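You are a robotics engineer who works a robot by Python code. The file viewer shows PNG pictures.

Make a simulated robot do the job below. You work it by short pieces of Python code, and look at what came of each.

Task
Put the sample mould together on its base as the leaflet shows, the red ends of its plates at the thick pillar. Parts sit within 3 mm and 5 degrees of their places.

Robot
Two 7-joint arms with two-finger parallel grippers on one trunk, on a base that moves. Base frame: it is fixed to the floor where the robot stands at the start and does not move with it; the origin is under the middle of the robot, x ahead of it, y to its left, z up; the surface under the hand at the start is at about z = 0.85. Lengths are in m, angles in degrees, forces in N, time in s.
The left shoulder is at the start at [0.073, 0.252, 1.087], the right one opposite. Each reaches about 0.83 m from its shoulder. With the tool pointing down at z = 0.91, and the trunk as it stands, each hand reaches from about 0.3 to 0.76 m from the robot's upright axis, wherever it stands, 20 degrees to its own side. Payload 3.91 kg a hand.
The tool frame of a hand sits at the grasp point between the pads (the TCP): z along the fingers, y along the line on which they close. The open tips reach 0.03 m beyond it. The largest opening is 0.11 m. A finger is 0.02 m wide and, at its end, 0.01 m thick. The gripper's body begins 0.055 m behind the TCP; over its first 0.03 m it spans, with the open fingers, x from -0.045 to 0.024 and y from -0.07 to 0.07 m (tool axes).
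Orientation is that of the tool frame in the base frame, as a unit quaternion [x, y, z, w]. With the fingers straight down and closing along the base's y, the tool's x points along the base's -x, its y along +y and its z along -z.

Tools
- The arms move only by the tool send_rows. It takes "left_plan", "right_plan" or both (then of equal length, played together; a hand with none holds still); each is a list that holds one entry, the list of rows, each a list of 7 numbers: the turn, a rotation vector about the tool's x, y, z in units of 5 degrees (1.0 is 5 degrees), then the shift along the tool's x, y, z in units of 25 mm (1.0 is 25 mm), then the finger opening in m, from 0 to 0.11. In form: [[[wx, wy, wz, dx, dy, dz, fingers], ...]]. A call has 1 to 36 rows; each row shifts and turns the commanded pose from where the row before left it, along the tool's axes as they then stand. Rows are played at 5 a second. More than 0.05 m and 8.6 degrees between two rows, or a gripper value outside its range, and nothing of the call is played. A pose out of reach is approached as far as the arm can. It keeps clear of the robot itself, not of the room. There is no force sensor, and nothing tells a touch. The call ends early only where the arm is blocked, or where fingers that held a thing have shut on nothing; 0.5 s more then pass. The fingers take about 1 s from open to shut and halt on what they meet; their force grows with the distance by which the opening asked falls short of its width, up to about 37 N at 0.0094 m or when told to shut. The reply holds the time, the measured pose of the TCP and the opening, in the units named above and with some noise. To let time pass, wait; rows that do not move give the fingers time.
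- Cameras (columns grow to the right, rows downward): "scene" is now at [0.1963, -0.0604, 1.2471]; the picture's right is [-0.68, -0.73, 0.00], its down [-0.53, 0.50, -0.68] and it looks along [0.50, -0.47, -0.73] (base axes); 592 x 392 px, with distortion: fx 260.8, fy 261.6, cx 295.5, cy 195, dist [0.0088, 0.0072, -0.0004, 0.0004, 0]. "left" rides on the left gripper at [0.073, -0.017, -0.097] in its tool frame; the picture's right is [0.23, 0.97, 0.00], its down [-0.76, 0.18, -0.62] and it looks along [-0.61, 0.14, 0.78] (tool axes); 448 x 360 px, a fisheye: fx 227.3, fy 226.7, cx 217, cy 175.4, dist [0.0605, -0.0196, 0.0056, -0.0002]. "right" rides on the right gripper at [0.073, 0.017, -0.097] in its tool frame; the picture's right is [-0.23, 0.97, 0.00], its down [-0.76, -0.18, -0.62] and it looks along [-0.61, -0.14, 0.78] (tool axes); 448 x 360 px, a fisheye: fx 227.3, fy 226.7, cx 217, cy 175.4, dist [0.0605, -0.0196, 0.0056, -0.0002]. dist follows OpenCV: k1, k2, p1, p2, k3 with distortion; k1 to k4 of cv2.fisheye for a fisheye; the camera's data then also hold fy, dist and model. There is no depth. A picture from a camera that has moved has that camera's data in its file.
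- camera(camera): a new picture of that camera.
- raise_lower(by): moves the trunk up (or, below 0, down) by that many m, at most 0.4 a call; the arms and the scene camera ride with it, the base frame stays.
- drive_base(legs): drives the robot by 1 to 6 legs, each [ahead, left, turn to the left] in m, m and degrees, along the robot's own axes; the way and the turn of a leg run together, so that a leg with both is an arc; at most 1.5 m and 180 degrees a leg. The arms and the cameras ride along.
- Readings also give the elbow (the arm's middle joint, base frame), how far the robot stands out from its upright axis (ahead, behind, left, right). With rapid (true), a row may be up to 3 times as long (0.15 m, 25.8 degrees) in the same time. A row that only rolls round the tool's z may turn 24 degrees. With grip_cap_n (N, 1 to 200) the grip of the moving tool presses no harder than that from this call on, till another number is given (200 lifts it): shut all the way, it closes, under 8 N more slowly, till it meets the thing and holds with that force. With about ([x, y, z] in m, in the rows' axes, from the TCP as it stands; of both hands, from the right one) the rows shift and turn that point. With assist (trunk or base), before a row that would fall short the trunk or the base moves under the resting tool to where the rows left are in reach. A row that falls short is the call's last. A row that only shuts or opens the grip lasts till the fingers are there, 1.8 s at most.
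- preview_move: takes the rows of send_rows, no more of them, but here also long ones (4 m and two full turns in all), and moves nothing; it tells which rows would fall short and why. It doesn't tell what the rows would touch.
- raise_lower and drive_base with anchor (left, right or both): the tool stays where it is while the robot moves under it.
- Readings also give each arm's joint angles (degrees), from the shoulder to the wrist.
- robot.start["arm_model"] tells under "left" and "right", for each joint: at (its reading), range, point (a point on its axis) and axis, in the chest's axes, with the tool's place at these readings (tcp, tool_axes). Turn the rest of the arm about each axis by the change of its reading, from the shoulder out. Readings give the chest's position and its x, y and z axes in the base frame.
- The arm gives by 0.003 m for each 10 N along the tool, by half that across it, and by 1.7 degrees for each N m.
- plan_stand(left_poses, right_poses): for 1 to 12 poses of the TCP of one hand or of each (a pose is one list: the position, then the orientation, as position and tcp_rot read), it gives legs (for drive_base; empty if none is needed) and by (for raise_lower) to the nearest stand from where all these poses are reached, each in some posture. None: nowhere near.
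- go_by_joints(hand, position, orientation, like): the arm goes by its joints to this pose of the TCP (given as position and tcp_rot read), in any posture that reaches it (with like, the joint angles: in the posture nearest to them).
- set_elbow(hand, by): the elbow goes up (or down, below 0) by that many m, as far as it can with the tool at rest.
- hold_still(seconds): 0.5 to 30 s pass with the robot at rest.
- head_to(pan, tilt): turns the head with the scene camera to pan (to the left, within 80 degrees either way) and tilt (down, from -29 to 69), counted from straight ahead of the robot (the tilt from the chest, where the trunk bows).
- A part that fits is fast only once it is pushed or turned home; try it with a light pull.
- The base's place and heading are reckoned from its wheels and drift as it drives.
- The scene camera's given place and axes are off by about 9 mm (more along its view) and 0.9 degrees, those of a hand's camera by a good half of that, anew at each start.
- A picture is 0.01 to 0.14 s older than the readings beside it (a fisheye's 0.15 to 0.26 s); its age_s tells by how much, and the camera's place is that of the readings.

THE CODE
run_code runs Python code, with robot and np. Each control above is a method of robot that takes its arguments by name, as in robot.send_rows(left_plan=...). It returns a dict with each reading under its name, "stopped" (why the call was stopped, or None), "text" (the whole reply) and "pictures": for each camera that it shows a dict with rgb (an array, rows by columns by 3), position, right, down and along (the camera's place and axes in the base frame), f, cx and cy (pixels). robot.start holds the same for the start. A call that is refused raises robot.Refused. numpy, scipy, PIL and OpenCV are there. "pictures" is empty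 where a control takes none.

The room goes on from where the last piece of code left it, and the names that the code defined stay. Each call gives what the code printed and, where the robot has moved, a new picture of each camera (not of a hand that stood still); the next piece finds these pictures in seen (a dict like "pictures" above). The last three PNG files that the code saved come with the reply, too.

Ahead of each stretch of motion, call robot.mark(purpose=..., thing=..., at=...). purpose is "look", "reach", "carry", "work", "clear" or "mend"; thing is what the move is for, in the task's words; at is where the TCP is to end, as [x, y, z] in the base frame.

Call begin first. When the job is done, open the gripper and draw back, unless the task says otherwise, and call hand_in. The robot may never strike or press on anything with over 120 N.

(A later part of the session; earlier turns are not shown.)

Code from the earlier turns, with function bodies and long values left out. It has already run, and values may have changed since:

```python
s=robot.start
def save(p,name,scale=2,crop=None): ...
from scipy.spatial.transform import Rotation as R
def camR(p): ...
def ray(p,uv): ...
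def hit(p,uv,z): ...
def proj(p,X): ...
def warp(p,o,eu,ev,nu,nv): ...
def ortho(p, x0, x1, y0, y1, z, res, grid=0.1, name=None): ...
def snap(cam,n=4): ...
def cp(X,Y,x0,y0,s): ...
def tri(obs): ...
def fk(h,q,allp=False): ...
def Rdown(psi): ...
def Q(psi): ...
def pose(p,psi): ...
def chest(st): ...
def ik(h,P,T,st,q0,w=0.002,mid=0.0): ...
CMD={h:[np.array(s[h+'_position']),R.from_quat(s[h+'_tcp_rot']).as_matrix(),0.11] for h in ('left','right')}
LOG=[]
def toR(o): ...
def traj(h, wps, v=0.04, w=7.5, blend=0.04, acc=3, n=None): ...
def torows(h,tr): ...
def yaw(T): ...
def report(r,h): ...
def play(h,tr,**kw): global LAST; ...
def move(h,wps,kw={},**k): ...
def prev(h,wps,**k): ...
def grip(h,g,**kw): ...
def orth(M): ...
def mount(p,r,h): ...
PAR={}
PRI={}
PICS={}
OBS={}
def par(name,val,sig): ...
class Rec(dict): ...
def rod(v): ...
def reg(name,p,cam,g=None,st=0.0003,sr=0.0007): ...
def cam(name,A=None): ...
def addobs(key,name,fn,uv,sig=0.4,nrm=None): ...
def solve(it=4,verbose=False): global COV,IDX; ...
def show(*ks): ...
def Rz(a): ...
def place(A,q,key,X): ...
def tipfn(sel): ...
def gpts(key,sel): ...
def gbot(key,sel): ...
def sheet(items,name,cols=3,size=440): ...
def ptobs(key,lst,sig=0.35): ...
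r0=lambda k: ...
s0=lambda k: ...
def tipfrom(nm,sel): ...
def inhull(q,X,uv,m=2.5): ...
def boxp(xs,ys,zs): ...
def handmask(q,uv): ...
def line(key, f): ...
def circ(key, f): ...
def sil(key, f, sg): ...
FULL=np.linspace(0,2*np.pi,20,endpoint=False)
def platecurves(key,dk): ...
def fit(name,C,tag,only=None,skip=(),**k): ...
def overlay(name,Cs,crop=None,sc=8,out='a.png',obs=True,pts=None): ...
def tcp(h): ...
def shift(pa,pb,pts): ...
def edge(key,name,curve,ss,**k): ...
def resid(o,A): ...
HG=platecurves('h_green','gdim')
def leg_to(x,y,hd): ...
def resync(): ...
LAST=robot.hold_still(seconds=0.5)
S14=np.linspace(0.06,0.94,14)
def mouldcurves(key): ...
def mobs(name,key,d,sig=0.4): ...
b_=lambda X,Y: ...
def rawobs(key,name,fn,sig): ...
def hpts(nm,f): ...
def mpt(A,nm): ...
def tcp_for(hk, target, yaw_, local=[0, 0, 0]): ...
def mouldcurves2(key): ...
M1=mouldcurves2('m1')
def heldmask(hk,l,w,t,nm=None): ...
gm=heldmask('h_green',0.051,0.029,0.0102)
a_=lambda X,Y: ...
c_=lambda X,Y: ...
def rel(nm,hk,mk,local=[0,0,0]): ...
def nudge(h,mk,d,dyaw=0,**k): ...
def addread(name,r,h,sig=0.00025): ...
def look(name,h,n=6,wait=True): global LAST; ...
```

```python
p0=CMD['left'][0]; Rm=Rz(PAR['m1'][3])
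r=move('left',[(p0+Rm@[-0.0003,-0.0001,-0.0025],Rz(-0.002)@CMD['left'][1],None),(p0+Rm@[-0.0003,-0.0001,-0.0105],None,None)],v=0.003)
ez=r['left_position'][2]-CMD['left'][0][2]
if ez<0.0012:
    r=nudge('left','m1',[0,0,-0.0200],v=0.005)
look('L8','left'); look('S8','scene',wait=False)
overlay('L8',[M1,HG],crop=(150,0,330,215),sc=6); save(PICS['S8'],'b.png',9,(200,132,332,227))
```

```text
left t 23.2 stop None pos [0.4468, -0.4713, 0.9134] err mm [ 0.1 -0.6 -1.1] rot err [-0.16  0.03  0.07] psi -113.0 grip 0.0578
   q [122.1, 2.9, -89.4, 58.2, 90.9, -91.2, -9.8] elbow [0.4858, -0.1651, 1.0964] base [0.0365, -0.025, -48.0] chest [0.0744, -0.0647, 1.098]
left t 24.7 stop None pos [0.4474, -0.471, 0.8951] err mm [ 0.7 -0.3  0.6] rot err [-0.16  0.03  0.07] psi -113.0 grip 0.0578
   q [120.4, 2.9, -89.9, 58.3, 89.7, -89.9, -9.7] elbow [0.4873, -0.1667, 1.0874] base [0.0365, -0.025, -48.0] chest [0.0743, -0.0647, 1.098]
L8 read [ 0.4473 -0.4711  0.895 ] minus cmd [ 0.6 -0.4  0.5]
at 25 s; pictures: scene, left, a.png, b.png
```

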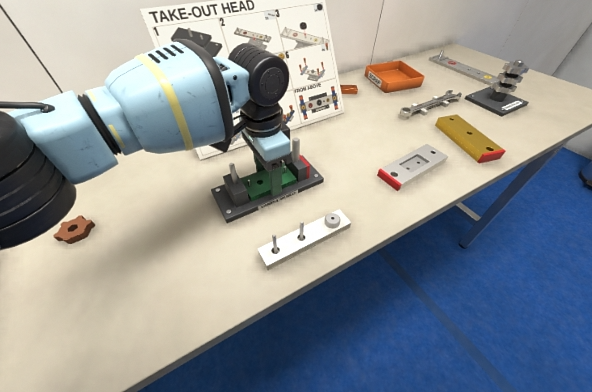

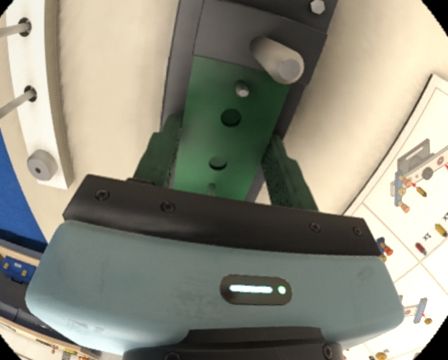

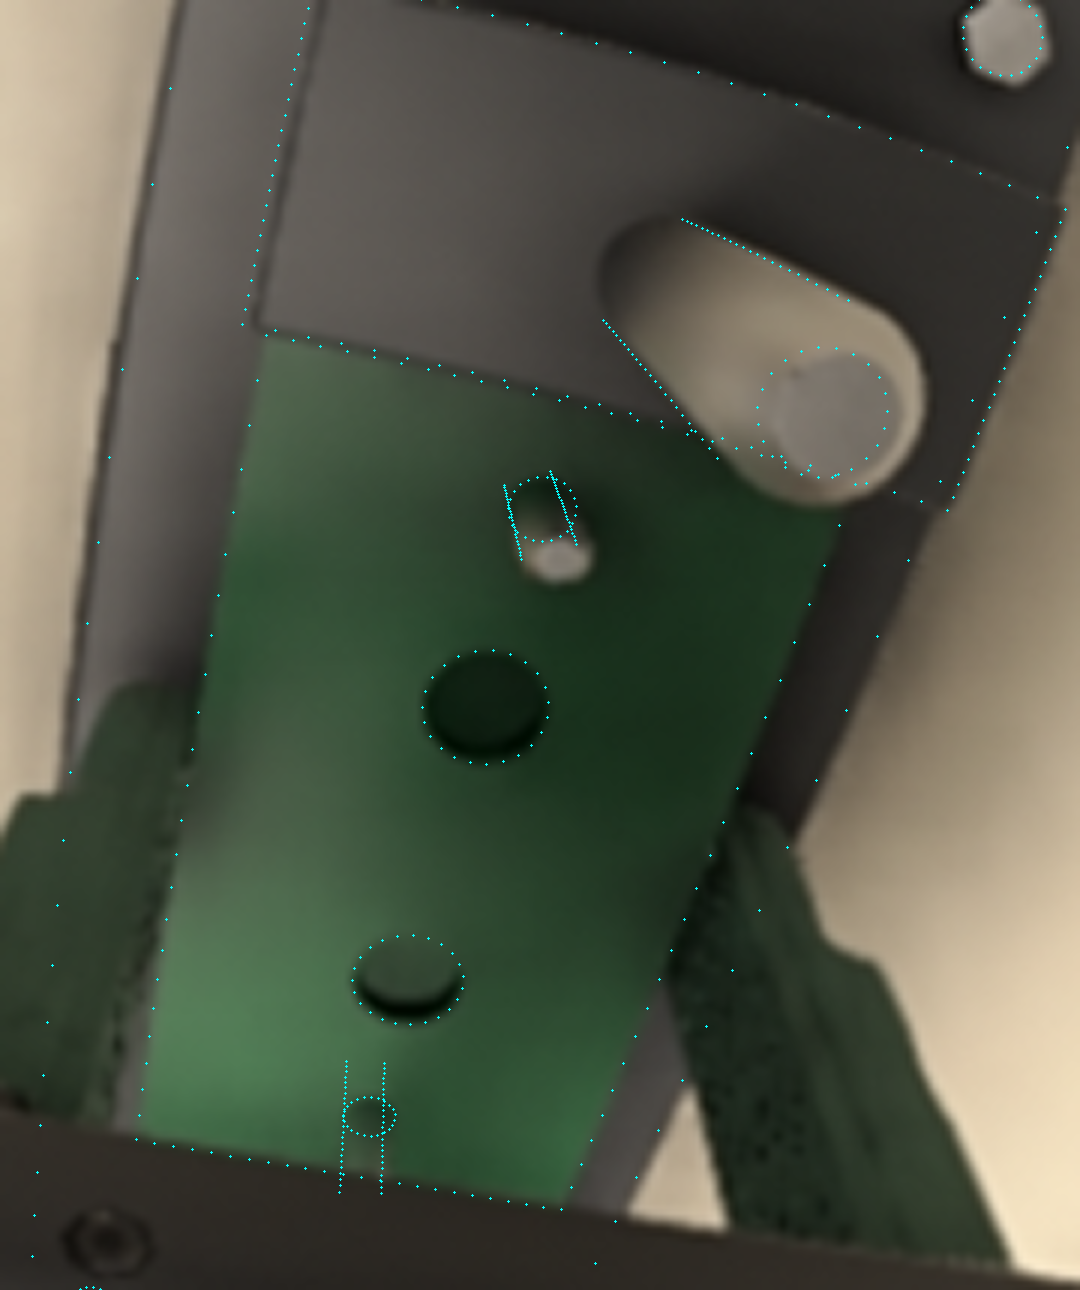

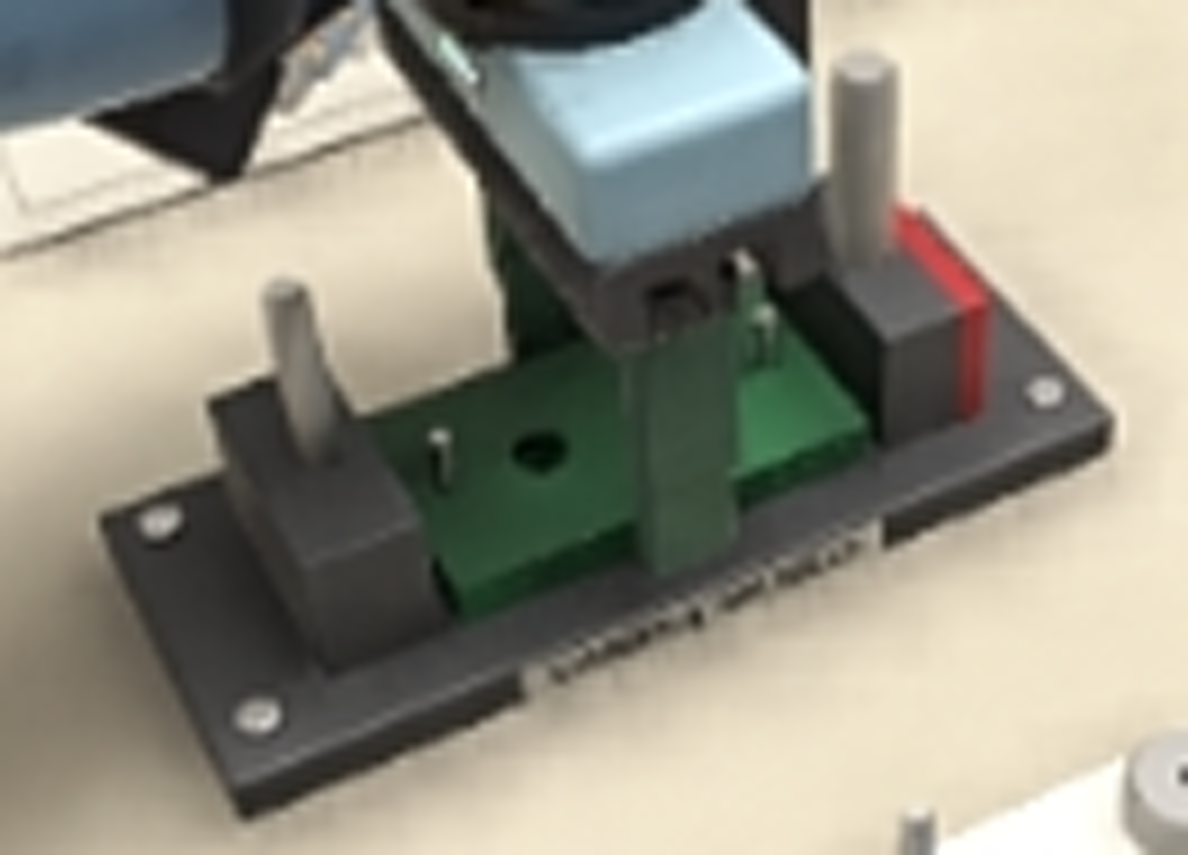

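```python
a_=lambda X,Y:cp(X,Y,150,0,6)
mobs('L8','m1',{'s-l':a_(1008,40),'P-':a_(838,416),'G-':a_(562,561),'k-ir':a_(256,326)},0.5); solve(2)
fit('L8',M1,'m',only=('T-','P-l','P-r','s-l'),rng=1.5,minc=3)
fit('L8',HG,'hg',only=('l','r','p+','p-'),rng=1.5,minc=5)
solve(3); rel('L8','h_green','m1'); rel('L7','h_green','m1'); show('m1','mp','mg')
cv1=sheet([(PICS['L6'],15,0,10),(PICS['L6'],22,60,10),(PICS['L6'],42,115,10),(PICS['L5'],205,15,10),(PICS['R1'],372,88,10),(PICS['L8'],15,140,10)],'a.png',3,500)
```

```text
L8 h_green in m1 mm [-0.09 -0.06 10.88] yaw 0.13 pitch 0.10 roll -0.03 | fit-read mm [-0.5   0.27  0.11] fit-campose [ 1.55 -0.16 -0.34]
L7 h_green in m1 mm [ 0.36  0.12 40.97] yaw 0.14 pitch 0.22 roll 0.05 | fit-read mm [ 0.08 -0.26 -0.1 ] fit-campose [-0.12  1.37 -0.13]
m1 [ 0.4471 -0.4708  0.8597 -1.9749] +- [0.0002 0.0005 0.0016 0.0017]
mp [0.066  0.005  0.0076 0.0806] +- [0.0001 0.     0.0001 0.0005]
mg [0.0025 0.0267] +- [0.003  0.0005]
at 25 s; pictures: a.png
```

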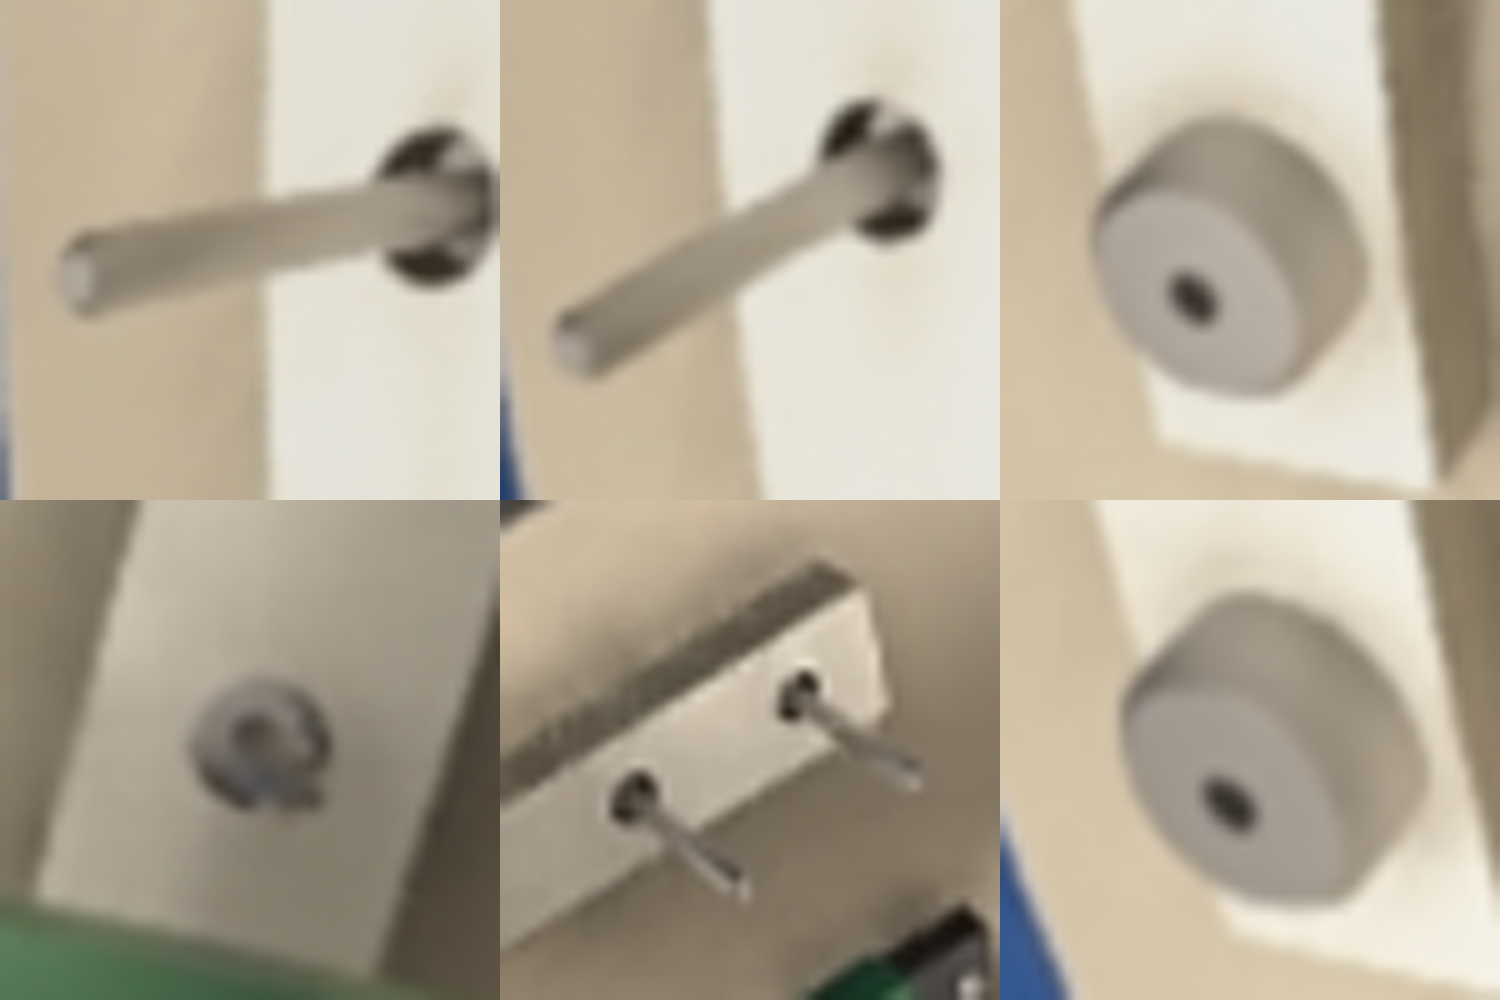

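```python
c_=lambda X,Y:cp(X,Y,200,130,9)
for k in [k for k in OBS if k[1]=='pinRtop']: del OBS[k]
ptobs('pA',[('L6',cv1(76,279)),('S5',c_(669,947)),('R1',cv1(917,779))],0.5)
ptobs('pB',[('L6',cv1(572,350)),('S5',c_(918,829)),('R1',cv1(743,888))],0.5)
ptobs('bush1',[('L6',cv1(1192,299)),('L8',cv1(1229,804))])
par('pd',[0.003,0.043,0.0068,0.048,0.006,0.004],[0.001,0.005,0.002,0.005,0.002,0.002]) # r, rack top depth, rack hole r, head top depth, head r, head thickness
def pincurves(key,lo=0.04,hi=0.003):
    C={}
    for sg,u in ((1,'l'),(-1,'r')):
        C[u]=(sil(key,lambda A:(0,0,-lo,-hi,A['pd'][0]),sg),S14)
    C['hole']=(circ(key,lambda A:(0,0,-A['pd'][1],A['pd'][2])),FULL)
    return C
def cylmask(key,r_,z0,z1,nm=None,m=1.5):
    X=np.array([[r_*np.cos(a),r_*np.sin(a),z] for a in FULL for z in (z0,z1)])
    return lambda q,uv: inhull(q,place(PAR,q if nm is None else cam(nm),key,X),uv,m)
PA,PB=pincurves('pA'),pincurves('pB')
solve(3)
for it in range(2):
    for nm in ('L6','L7','L8','S5'):
        for k,C in (('pA',PA),('pB',PB)):
            fit(nm,C,k,only=('l','r'),rng=1.5,minc=6,quiet=True); fit(nm,C,k,only=('hole',),rng=1.5,minc=10,mask=cylmask(k,0.003,-0.05,0),quiet=True)
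    fit('L5',PB,'pB',only=('hole',),rng=1.5,minc=8,mask=cylmask('pB',0.003,-0.05,0))
    solve(3)
show('pA','pB','pd','bush1','m1','c_left'); rel('L8','h_green','m1')
overlay('L7',[PA,PB],out='b.png')
```

```text
pA [ 0.3325 -0.357   0.9054] +- [0.0003 0.0004 0.0015]
pB [ 0.3129 -0.4029  0.9053] +- [0.0002 0.0004 0.0015]
pd [0.003  0.0435 0.007  0.048  0.006  0.004 ] +- [0.     0.0004 0.0001 0.005  0.002  0.002 ]
bush1 [ 0.2875 -0.4626  0.8739] +- [0.0005 0.0005 0.0015]
m1 [ 0.4471 -0.4707  0.8598 -1.975 ] +- [0.0002 0.0004 0.0016 0.0017]
c_left [-0.0093 -0.0026  0.0033 -0.0034  0.0039 -0.0081] +- [0.0009 0.0012 0.0009 0.0002 0.0009 0.0012]
L8 h_green in m1 mm [-0.05 -0.12 10.82] yaw 0.10 pitch 0.10 roll -0.04 | fit-read mm [-0.58  0.32  0.24] fit-campose [ 1.5  -0.13 -0.2 ]
L7 crop (1, 2, 67, 112) 11
at 25 s; pictures: b.png
```

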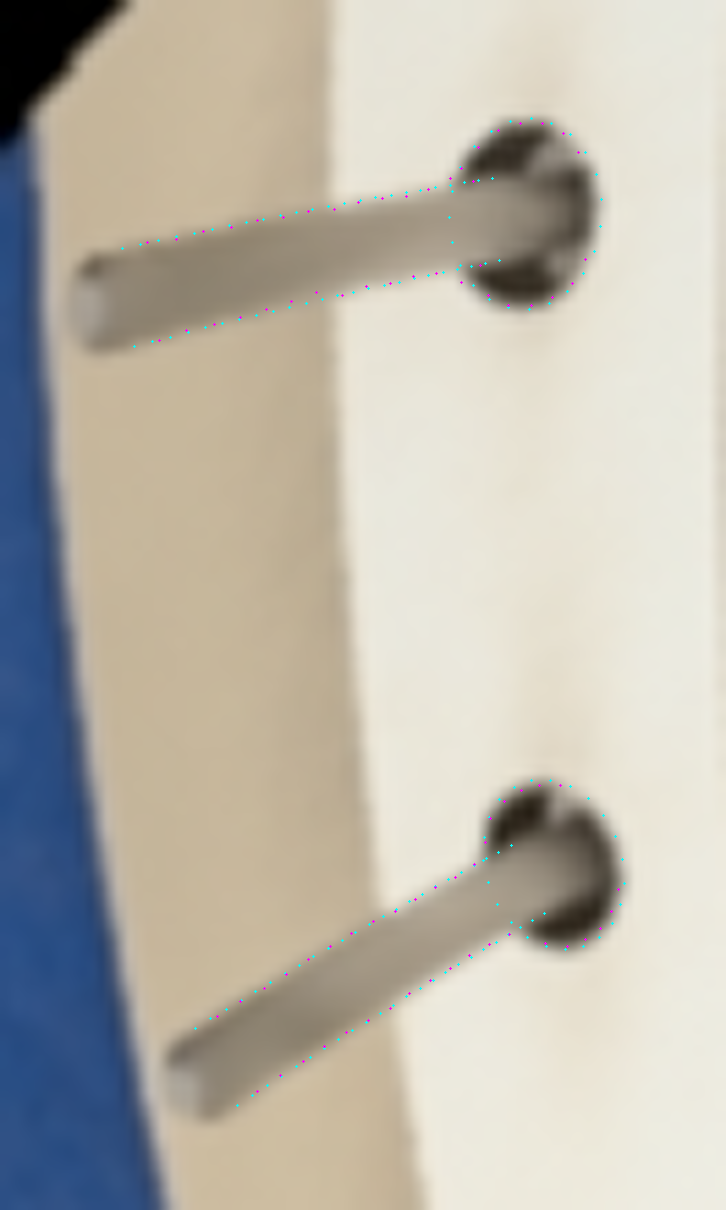

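```python
p0=CMD['left'][0].copy(); tA=PAR['pA']+[0,0,0.0126]
robot.mark(purpose="clear",thing="green plate",at=list(p0+[0,0,0.03]))
r=grip('left',0.07)
wp=[(p0+[0,0,0.07],None,0.07),(tA+[0,0,0.047],None,0.03),(tA,None,0.026)]
if prev('left',wp,v=0.03,blend=0.025):
    robot.mark(purpose="reach",thing="first ejector pin",at=list(tA))
    r=move('left',wp,v=0.03,blend=0.025)
    look('L9','left'); look('S9','scene',wait=False)
    overlay('L9',[PA,PB],crop=(170,85,280,205),sc=10); overlay('S9',[M1],out='b.png')
```

```text
left t 25.8 stop None pos [0.4474, -0.4714, 0.8945] err mm [ 0.7 -0.7  0. ] rot err [-0.06  0.1   0.07] psi -113.0 grip 0.0696
   q [121.3, 2.8, -91.8, 58.2, 91.5, -88.9, -9.8] elbow [0.4862, -0.1637, 1.0911] base [0.0365, -0.025, -48.0] chest [0.0742, -0.0646, 1.0977]
12 every row is in reach
left t 28.7 stop None pos [0.3309, -0.3566, 0.9175] err mm [-1.6  0.4 -0.5] rot err [0.1  0.06 0.07] psi -113.0 grip 0.0255
   q [123.8, 13.4, -90.0, 101.1, 93.2, -90.2, 22.6] elbow [0.5318, -0.1171, 1.1029] base [0.0365, -0.025, -48.0] chest [0.0749, -0.0658, 1.097]
L9 read [ 0.3309 -0.3567  0.9177] minus cmd [-1.6  0.3 -0.3]
S9 crop (200, 126, 332, 227) 9
at 29 s; pictures: scene, left, a.png, b.png
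```

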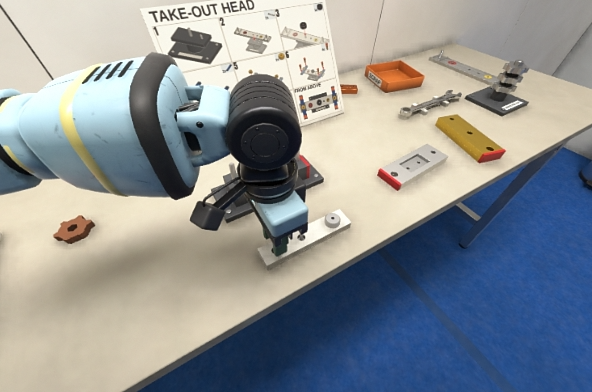

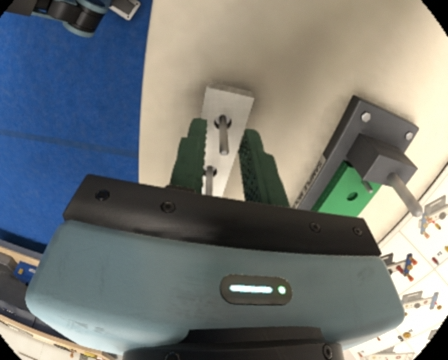

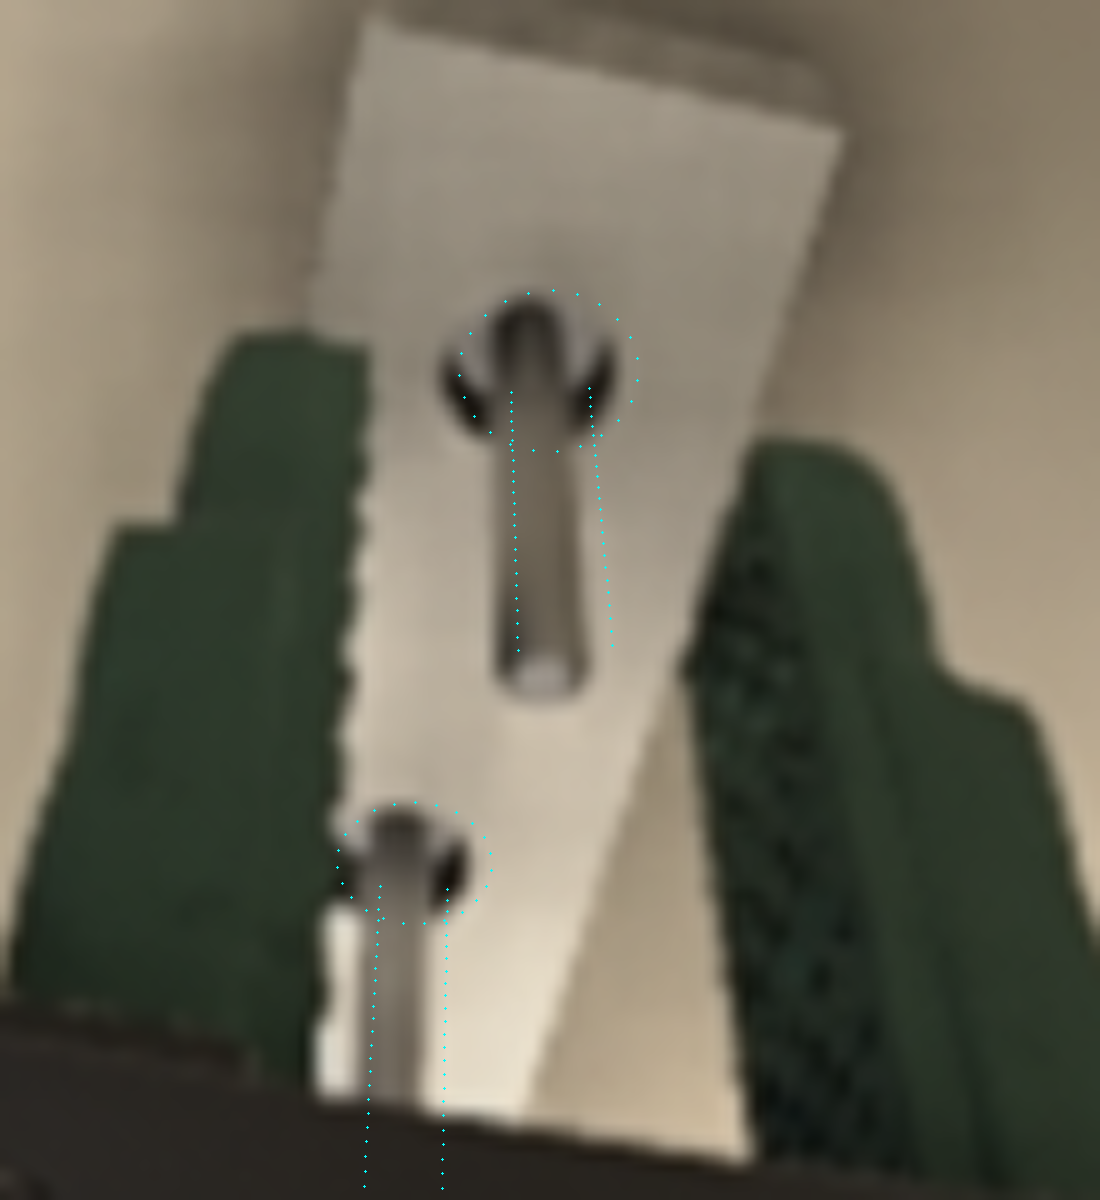

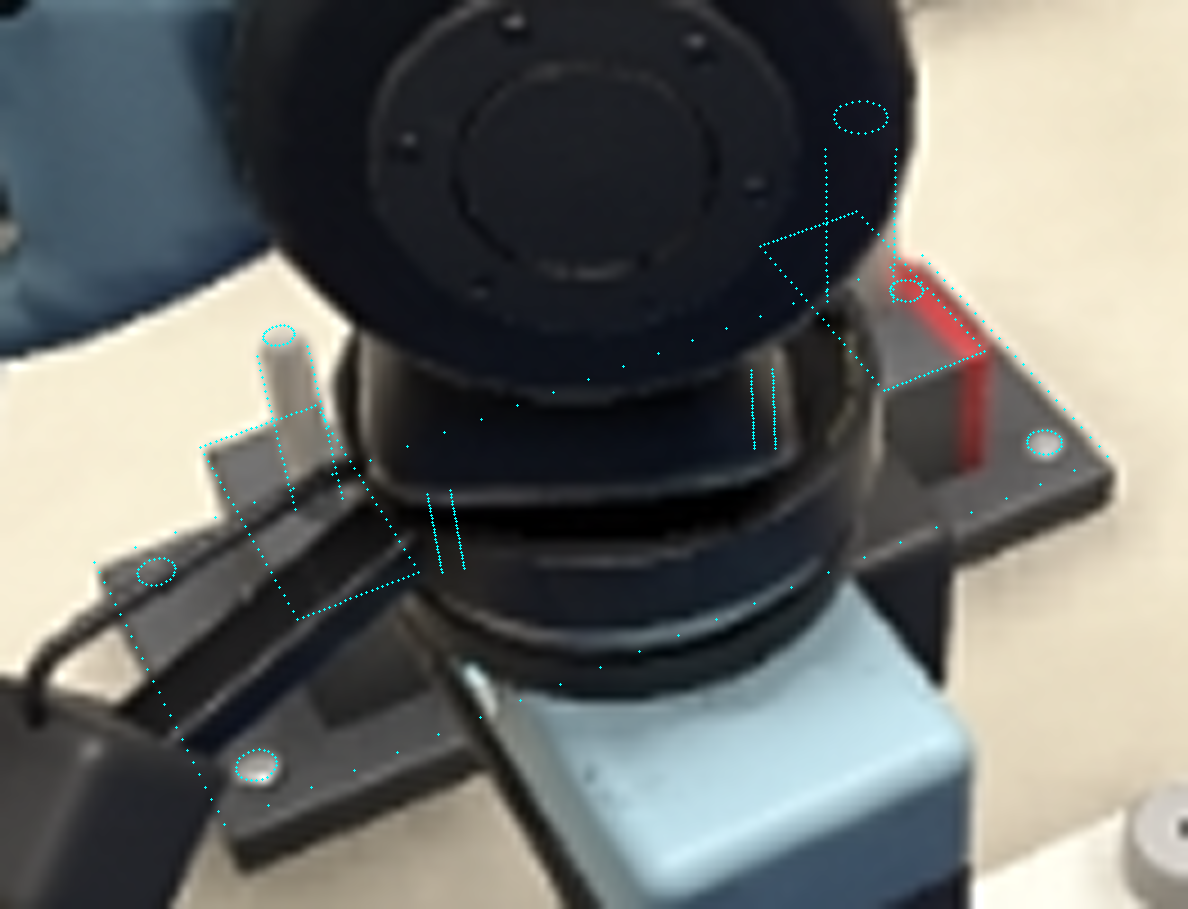

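```python
STAND={'left':'o_left1','right':'o_right1'}
par('o_left1',np.zeros(6),[0.001]*3+[0.002]*3)
def addcmd(name,P0,T0,key,sig=0.0004):
    PICS[name]['cmd']=np.array(P0); P0=np.array(P0); T0=np.array(T0); PICS[name]['ok']=key
    def f(A,q):
        E=q['T']@T0.T; return np.r_[q['P']-P0,(E[2,1]-E[1,2])/2,(E[0,2]-E[2,0])/2,(E[1,0]-E[0,1])/2]-A[key]
    rawobs('cmd',name,f,np.array([sig]*3+[0.001]*3))
for k,o in OBS.items():
    if k[1]=='read': o['sig']=np.array([0.0006]*3+[0.0012]*3); o.pop('J',None)
for nm in ('L6','L7','L8','L9'):
    T0=[c[1] for h,c,_ in LOG if np.allclose(c[0],PICS[nm]['cmd'])][0]; addcmd(nm,PICS[nm]['cmd'],T0,'o_left1')
a_=lambda X,Y:cp(X,Y,170,85,10)
ptobs('pA',[('L9',a_(541,678))],0.5)
addobs('tip','L9',tipfn([0,2,3]),[a_(372,346),a_(752,434),a_(675,665)])
mobs('L9','m1',{'s-r':[366,117],'s-l':[409.3,136]},1.0)
solve(3); del OBS[('L9','mpts')]
for rg in (2,1.5):
    fit('L9',PA,'pA',only=('l','r'),rng=rg,minc=6); fit('L9',PB,'pB',only=('l','r'),rng=rg,minc=6,quiet=True)
    fit('L9',M1,'m',only=('s-l','s-r','P-l','P-r'),rng=rg,minc=6)
    solve(3)
solve(1,['L9']); show('o_left1','pA','pB','m1','c_left','tip')
for nm in ('L6','L7','L8','L9'):
    q=cam(nm); print(nm,'fit-cmd',(resid(OBS[(nm,'cmd')],PAR)*OBS[(nm,'cmd')]['sig']*1000).round(2),'fit-read',(resid(OBS[(nm,'read')],PAR)*OBS[(nm,'read')]['sig']*1000).round(2))
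print('pin in tool',q['T'].T@(PAR['pA']-q['P']))
overlay('L9',[M1],crop=(290,85,448,225),sc=8)
```

```text
('L9', 'read') [ 0. -0. -0. -0. -0.  0.]
('L9', 'cmd') [-0.  0. -0.  0.  0.  0.]
('L9', 'pA') [0.07 0.15]
('L9', 'tip') [ 0.31  0.57  0.11 -0.32  0.14 -0.23]
('L9', 'pAl') n13 mean 0.07 rms 0.12
('L9', 'pAr') n13 mean -0.06 rms 0.19
('L9', 'pBr') n7 mean 0.06 rms 0.08
('L9', 'ms-l') n20 mean 0.03 rms 0.21
('L9', 'mP-l') n13 mean 0.07 rms 0.57
('L9', 'ms-r') n20 mean 0.05 rms 0.24
('L9', 'mP-r') n12 mean -0.16 rms 0.40
o_left1 [-0.0004 -0.0001 -0.0001 -0.0009  0.0005  0.0006] +- [0.0003 0.0003 0.0003 0.0006 0.0006 0.0006]
pA [ 0.332  -0.357   0.9056] +- [0.0003 0.0005 0.0015]
pB [ 0.3125 -0.4029  0.9057] +- [0.0003 0.0005 0.0015]
m1 [ 0.4468 -0.4707  0.8603 -1.9729] +- [0.0003 0.0005 0.0016 0.0016]
c_left [-0.0094 -0.002   0.0034 -0.0035  0.0039 -0.0082] +- [0.0009 0.0012 0.001  0.0002 0.0009 0.0012]
tip [0.0097 0.0097 0.0329 0.0004] +- [0.0004 0.0005 0.0014 0.0002]
L6 fit-cmd [ 0.08  0.21 -0.5  -1.04 -0.19 -0.9 ] fit-read [-0.42 -0.2   0.78  0.83 -0.29  0.55]
L7 fit-cmd [ 0.15 -0.34 -0.13 -1.44 -0.45 -0.47] fit-read [-0.27 -0.39 -0.56  0.43 -0.55  0.98]
L8 fit-cmd [-0.02 -0.09  1.04  0.6   0.17  0.74] fit-read [-1.02  0.27  0.42  0.8  -1.04  0.19]
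L9 fit-cmd [-0.28  0.21 -0.18  1.65  0.58  0.79] fit-read [ 0.97 -0.12 -0.01 -0.93 -0.07  0.24]
pin in tool [-0.0001  0.0002  0.0121]
at 29 s; pictures: a.png
```

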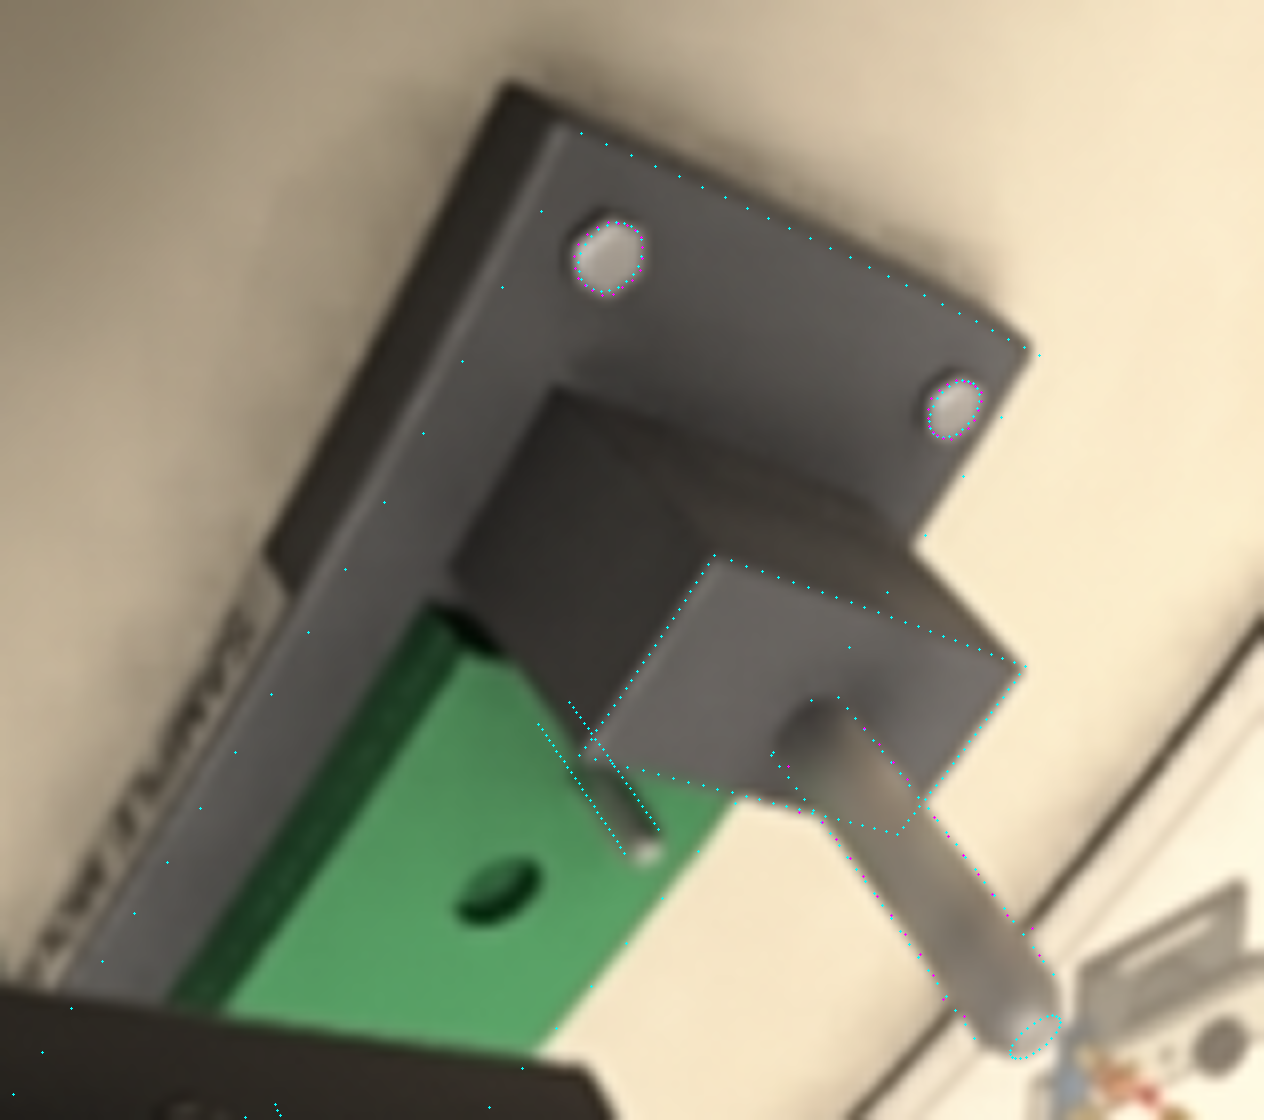

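```python
OBS[('L8','cmd')]['sig'][:]=[0.0006,0.0006,0.002,0.002,0.002,0.002]; OBS[('L8','cmd')].pop('J',None)
_ar=addread
def addread(name,r,h):
    _ar(name,r,h); OBS[(name,'read')]['sig']=np.array([0.0006]*3+[0.0012]*3)
def look(name,h,n=6,wait=True,free=True):
    global LAST
    if wait: LAST=robot.hold_still(seconds=0.5)
    reg(name,snap(h,n),h,**({'sr':0.0015,'st':0.0006} if h=='scene' else {}))
    if h!='scene':
        addread(name,LAST,h); addcmd(name,CMD[h][0],CMD[h][1],STAND[h],0.0004 if free else 0.0015); solve(2)
        print(name,'read',PICS[name]['read'],'minus cmd',((PICS[name]['read']-CMD[h][0])*1000).round(1),'grip',LAST[h+'_grip_width'])
r=grip('left',0.0,grip_cap_n=15)
if 0.002<r['left_grip_width']<0.008:
    p0=CMD['left'][0].copy(); h1=place(PAR,None,'m1',[0.018,0,0])[0]; tg=np.array([h1[0]+0.0003,h1[1],0.945])
    robot.mark(purpose="carry",thing="first ejector pin",at=[tg[0],tg[1],0.934])
    r=move('left',[(p0+[0,0,0.048],None,None),(tg+[0,0,0.02],None,None),(tg,None,None)],v=0.02,blend=0.025)
    look('L10','left'); look('S10','scene',wait=False)
    q=cam('L8'); g=place(PAR,q,'h_green',[0,0,0])[0]; par('g1',[g[0],g[1],g[2],PAR['m1'][3]],[0.002,0.002,0.002,0.02]); G1=platecurves('g1','gdim')
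    par('h_pA',[0.0001,0.0002,-0.0121,0,0,0],[0.001,0.0004,0.001,1e-5,0.003,0.02]); HA=pincurves('h_pA',0.05,0.003)
    overlay('L10',[G1,HA],crop=(170,40,290,170),sc=10); save(PICS['S10'],'b.png',9,(200,132,332,227))
```

```text
left t 31.0 stop None pos [0.3309, -0.3567, 0.9178] err mm [-1.6  0.3 -0.2] rot err [0.1  0.06 0.07] psi -113.0 grip 0.0048
   q [123.8, 13.4, -90.0, 101.1, 93.3, -90.2, 22.6] elbow [0.5318, -0.1171, 1.1029] base [0.0365, -0.025, -48.0] chest [0.0749, -0.0658, 1.097]
left t 34.1 stop None pos [0.4385, -0.4871, 0.9445] err mm [-1.5  0.1 -0.5] rot err [0.1  0.06 0.07] psi -113.0 grip 0.0048
   q [124.4, -2.0, -87.6, 50.1, 91.5, -94.3, -12.9] elbow [0.4637, -0.1819, 1.1118] base [0.0365, -0.025, -48.0] chest [0.0735, -0.0641, 1.0977]
L10 read [ 0.4384 -0.4871  0.9449] minus cmd [-1.6  0.1 -0.1] grip 0.0048
at 35 s; pictures: scene, left, a.png, b.png
```

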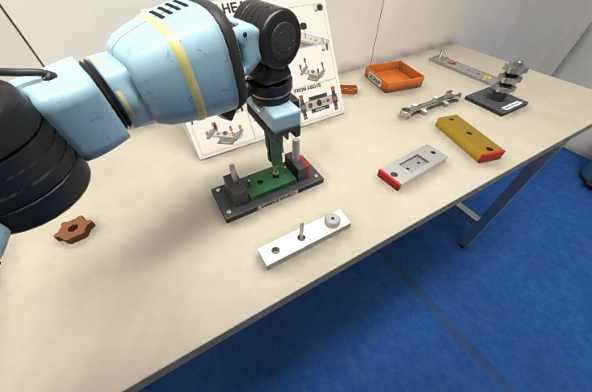

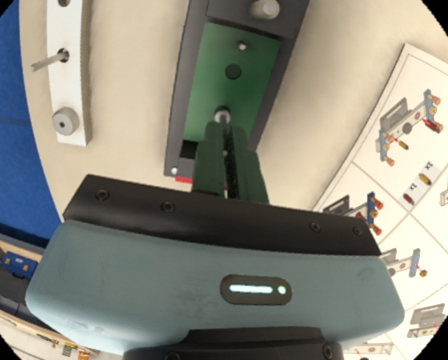

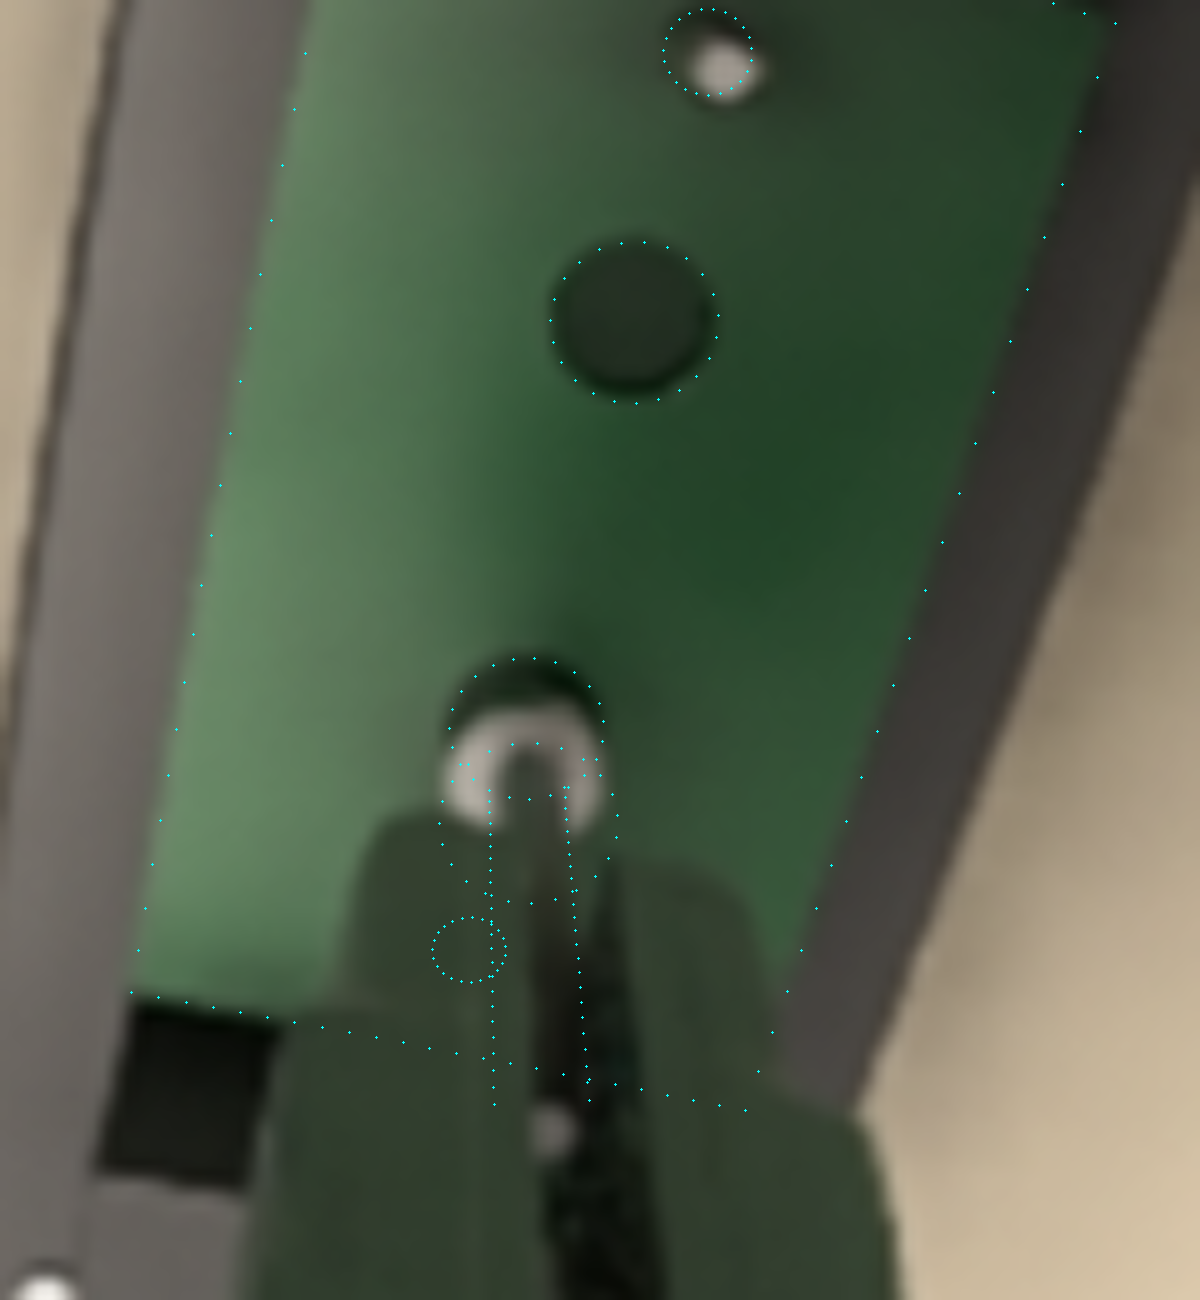

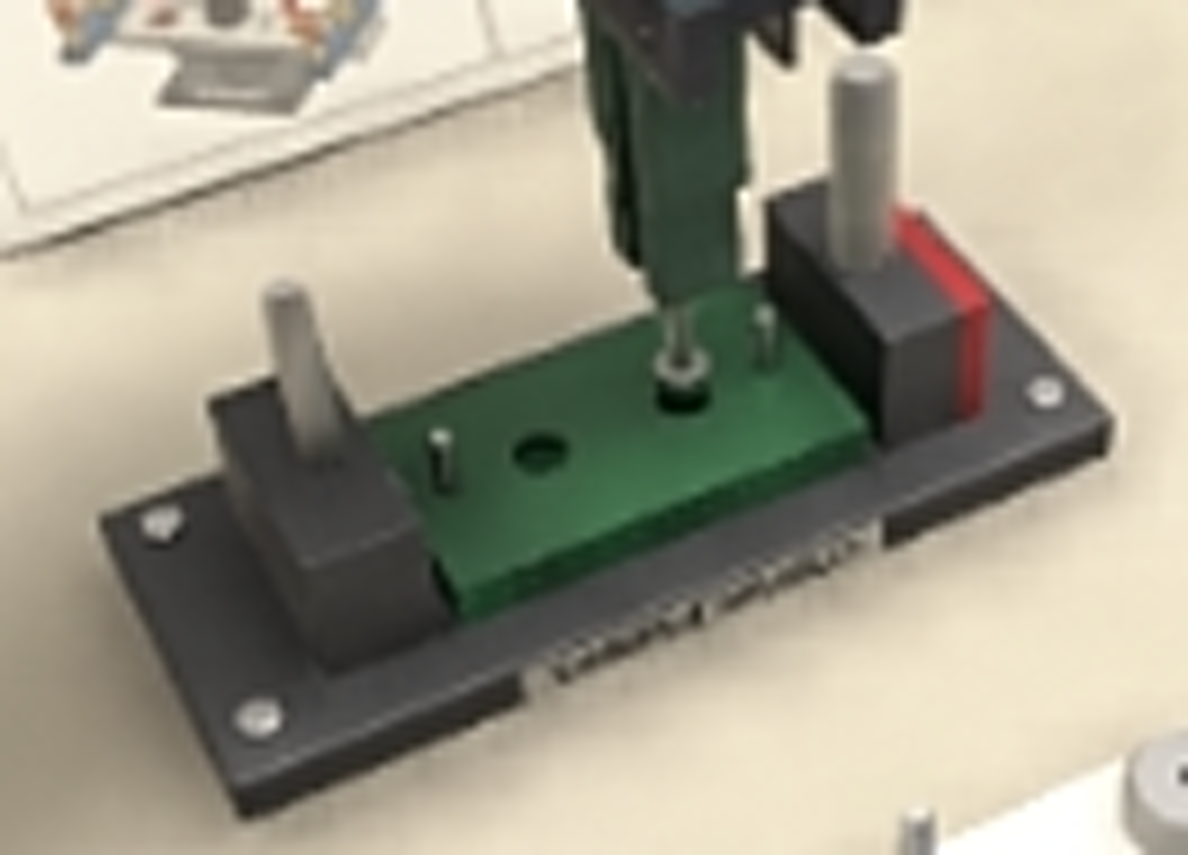

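```python
PAR['pd'][3]=0.051; PRI['pd'][0][3]=0.051
def headcurve(key): return {'head':(circ(key,lambda A:(0,0,-A['pd'][3],A['pd'][4])),np.linspace(0,2*np.pi,32,endpoint=False))}
HA.update(headcurve('h_pA')); HA.pop('hole')
a_=lambda X,Y:cp(X,Y,170,40,10); c_=lambda X,Y:cp(X,Y,200,132,9)
addobs('ptop','L10',lambda A,q:place(A,q,'h_pA',[0,0,0]),[a_(551,1131)],0.5)
addobs('phead','S10',hpts('L10',lambda A,q:place(A,q,'h_pA',[0,0,-A['pd'][3]])),[c_(681.5,364)],0.25)
mobs('S10','m1',{'s-r':c_(260,717),'s-l':c_(159,524),'s+r':c_(1046,393),'P-':c_(284,288),'P+':c_(865,70),'G-':c_(441,438),'G+':c_(764,312)})
addobs('g1','S10',gpts('g1',[1,2]),[c_(683,395),c_(540,453)],0.25)
mobs('L10','m1',{'G-':a_(724,69)},0.4)
rawobs('gonbase','L10',lambda A,q:A['g1'][2]-A['m1'][2]-A['gdim'][6],0.0001)
rawobs('pinz','L9',lambda A,q:place(A,q,'h_pA',[0,0,0])[0]-A['pA'],np.array([0.0005,0.0005,0.0002]))
pm=cylmask('h_pA',0.0063,-0.056,-0.04)
for it in range(2):
    fit('L10',G1,'g1',only=('l','r','p+','p-','far'),rng=1.5,minc=4,mask=pm); fit('L10',HA,'hp',only=('head',),rng=2,minc=8)
    fit('L10',M1,'m',only=('T-','s+r'),rng=1.5,minc=5); fit('L9',G1,'g1',only=('p-',),rng=1.5,minc=8)
    solve(3)
solve(1,['L10','S10']); show('pd','h_pA','g1','m1','gdim','o_left1')
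rel('L10','h_pA','g1',[0,0,-PAR['pd'][3]]); rel('L10','h_pA','m1',[0,0,-PAR['pd'][3]]); print((resid(OBS[('L10','cmd')],PAR)*OBS[('L10','cmd')]['sig']*1000).round(2))
overlay('L10',[G1,HA],crop=(200,55,260,135),sc=14)
# counterbore depth
for d in (0.003,0.004,0.005):
    print(d,proj(cam('L4'),place(PAR,cam('L4'),'h_green',[[0.0245,0,-d],[0.0245,0,0]])))
print(cp(388,852,162,45,7),cp(388,878,162,45,7))
```

```text
no edge L10 g1far
no edge L10 g1far
('L10', 'read') [ 0. -0.  0. -0. -0.  0.]
('L10', 'cmd') [-0. -0.  0.  0.  0.  0.]
('L10', 'ptop') [-0.64 -0.13]
('S10', 'phead') [0.05 0.08]
('S10', 'mpts') [ 0.1  -0.19  0.14 -0.25 -0.02 -0.11 -0.14 -0.14 -0.23 -0.16 -0.03 -0.15 -0.01  0.2 ]
('S10', 'g1') [-0.06  0.25  0.07 -0.05]
('L10', 'mpts') [0.17 0.28]
('L10', 'gonbase') [0.]
('L10', 'g1l') n12 mean -0.07 rms 0.17
('L10', 'g1r') n14 mean -0.03 rms 0.13
('L10', 'g1p+') n8 mean 0.04 rms 0.10
('L10', 'g1p-') n20 mean 0.10 rms 0.14
('L10', 'hphead') n22 mean 0.01 rms 0.43
('L10', 'ms+r') n14 mean -0.20 rms 0.35
('L10', 'mT-') n12 mean -0.07 rms 0.11
pd [0.003  0.0436 0.007  0.0522 0.0061 0.004 ] +- [0.     0.0004 0.0001 0.0008 0.0001 0.002 ]
h_pA [-0.0001  0.0003 -0.0119 -0.     -0.0015 -0.001 ] +- [0.0005 0.0002 0.0008 0.     0.0026 0.0087]
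g1 [ 0.4465 -0.4706  0.871  -1.9714] +- [0.0003 0.0005 0.0009 0.0031]
m1 [ 0.4465 -0.4704  0.8605 -1.9732] +- [0.0003 0.0004 0.0009 0.0015]
gdim [0.0507 0.029  0.0399 0.018  0.0033 0.0065 0.0106] +- [0.0001 0.0001 0.0001 0.     0.     0.     0.0003]
o_left1 [-0.0006 -0.0001 -0.0003 -0.0005  0.0006  0.0008] +- [0.0003 0.0003 0.0003 0.0006 0.0006 0.0006]
L10 h_pA in g1 mm [18.5   0.16  9.77] yaw -0.03 pitch 0.04 roll -0.15 | fit-read mm [ 0.93 -0.53  0.07] fit-campose [0.09 0.12 0.31]
L10 h_pA in m1 mm [18.61  0.21 20.35] yaw 0.07 pitch 0.04 roll -0.15 | fit-read mm [ 0.93 -0.53  0.07] fit-campose [0.09 0.12 0.31]
[-0.14 -0.35  0.25  1.12  0.27  0.71]
0.003 [[215.4976 167.6748]
 [215.4789 170.1667]]
0.004 [[215.5037 166.8599]
 [215.4789 170.1667]]
0.005 [[215.5098 166.0527]
 [215.4789 170.1667]]
[217.0, 166.28571428571428] [217.0, 170.0]
at 35 s; pictures: a.png
```

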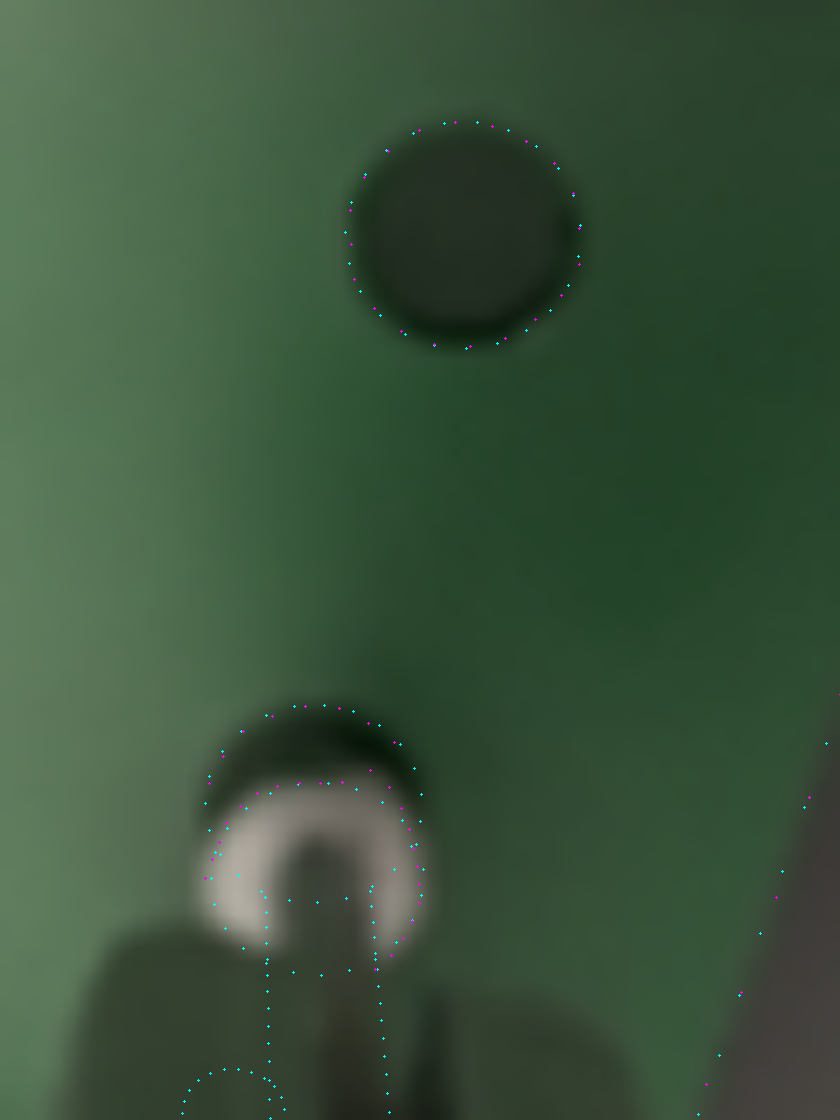

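```python
p0=CMD['left'][0].copy(); Rm=Rz(PAR['m1'][3])
r=move('left',[(p0+Rm@[-0.00045,-0.0001,-0.003],None,None),(p0+Rm@[-0.00045,-0.0001,-0.0103],None,None)],v=0.0025)
look('L11','left',free=False); look('S11','scene',wait=False)
for it in range(2):
    fit('L11',G1,'g1',only=('l','r','p-'),rng=2,minc=4); fit('L11',M1,'m',only=('T-','s+r'),rng=2,minc=5,quiet=True); solve(2)
rel('L11','h_pA','g1',[0,0,-PAR['pd'][3]])
overlay('L11',[G1,HA],crop=(195,55,265,165),sc=12); save(PICS['S11'],'b.png',12,(240,140,310,205))
```

```text
left t 36.3 stop None pos [0.4387, -0.486, 0.9352] err mm [-1.4  0.8  0.5] rot err [0.1  0.06 0.07] psi -113.0 grip 0.0048
   q [123.9, -1.5, -89.3, 51.1, 92.3, -92.7, -12.5] elbow [0.4657, -0.1837, 1.1085] base [0.0364, -0.025, -48.0] chest [0.0739, -0.0642, 1.0994]
L11 read [ 0.4387 -0.486   0.9352] minus cmd [-1.4  0.8  0.5] grip 0.0048
L11 h_pA in g1 mm [17.34  0.15 -0.57] yaw 0.01 pitch 0.06 roll -0.17 | fit-read mm [ 0.93 -0.33 -0.42] fit-campose [-0.64  0.18 -0.33]
at 37 s; pictures: scene, left, a.png, b.png
```

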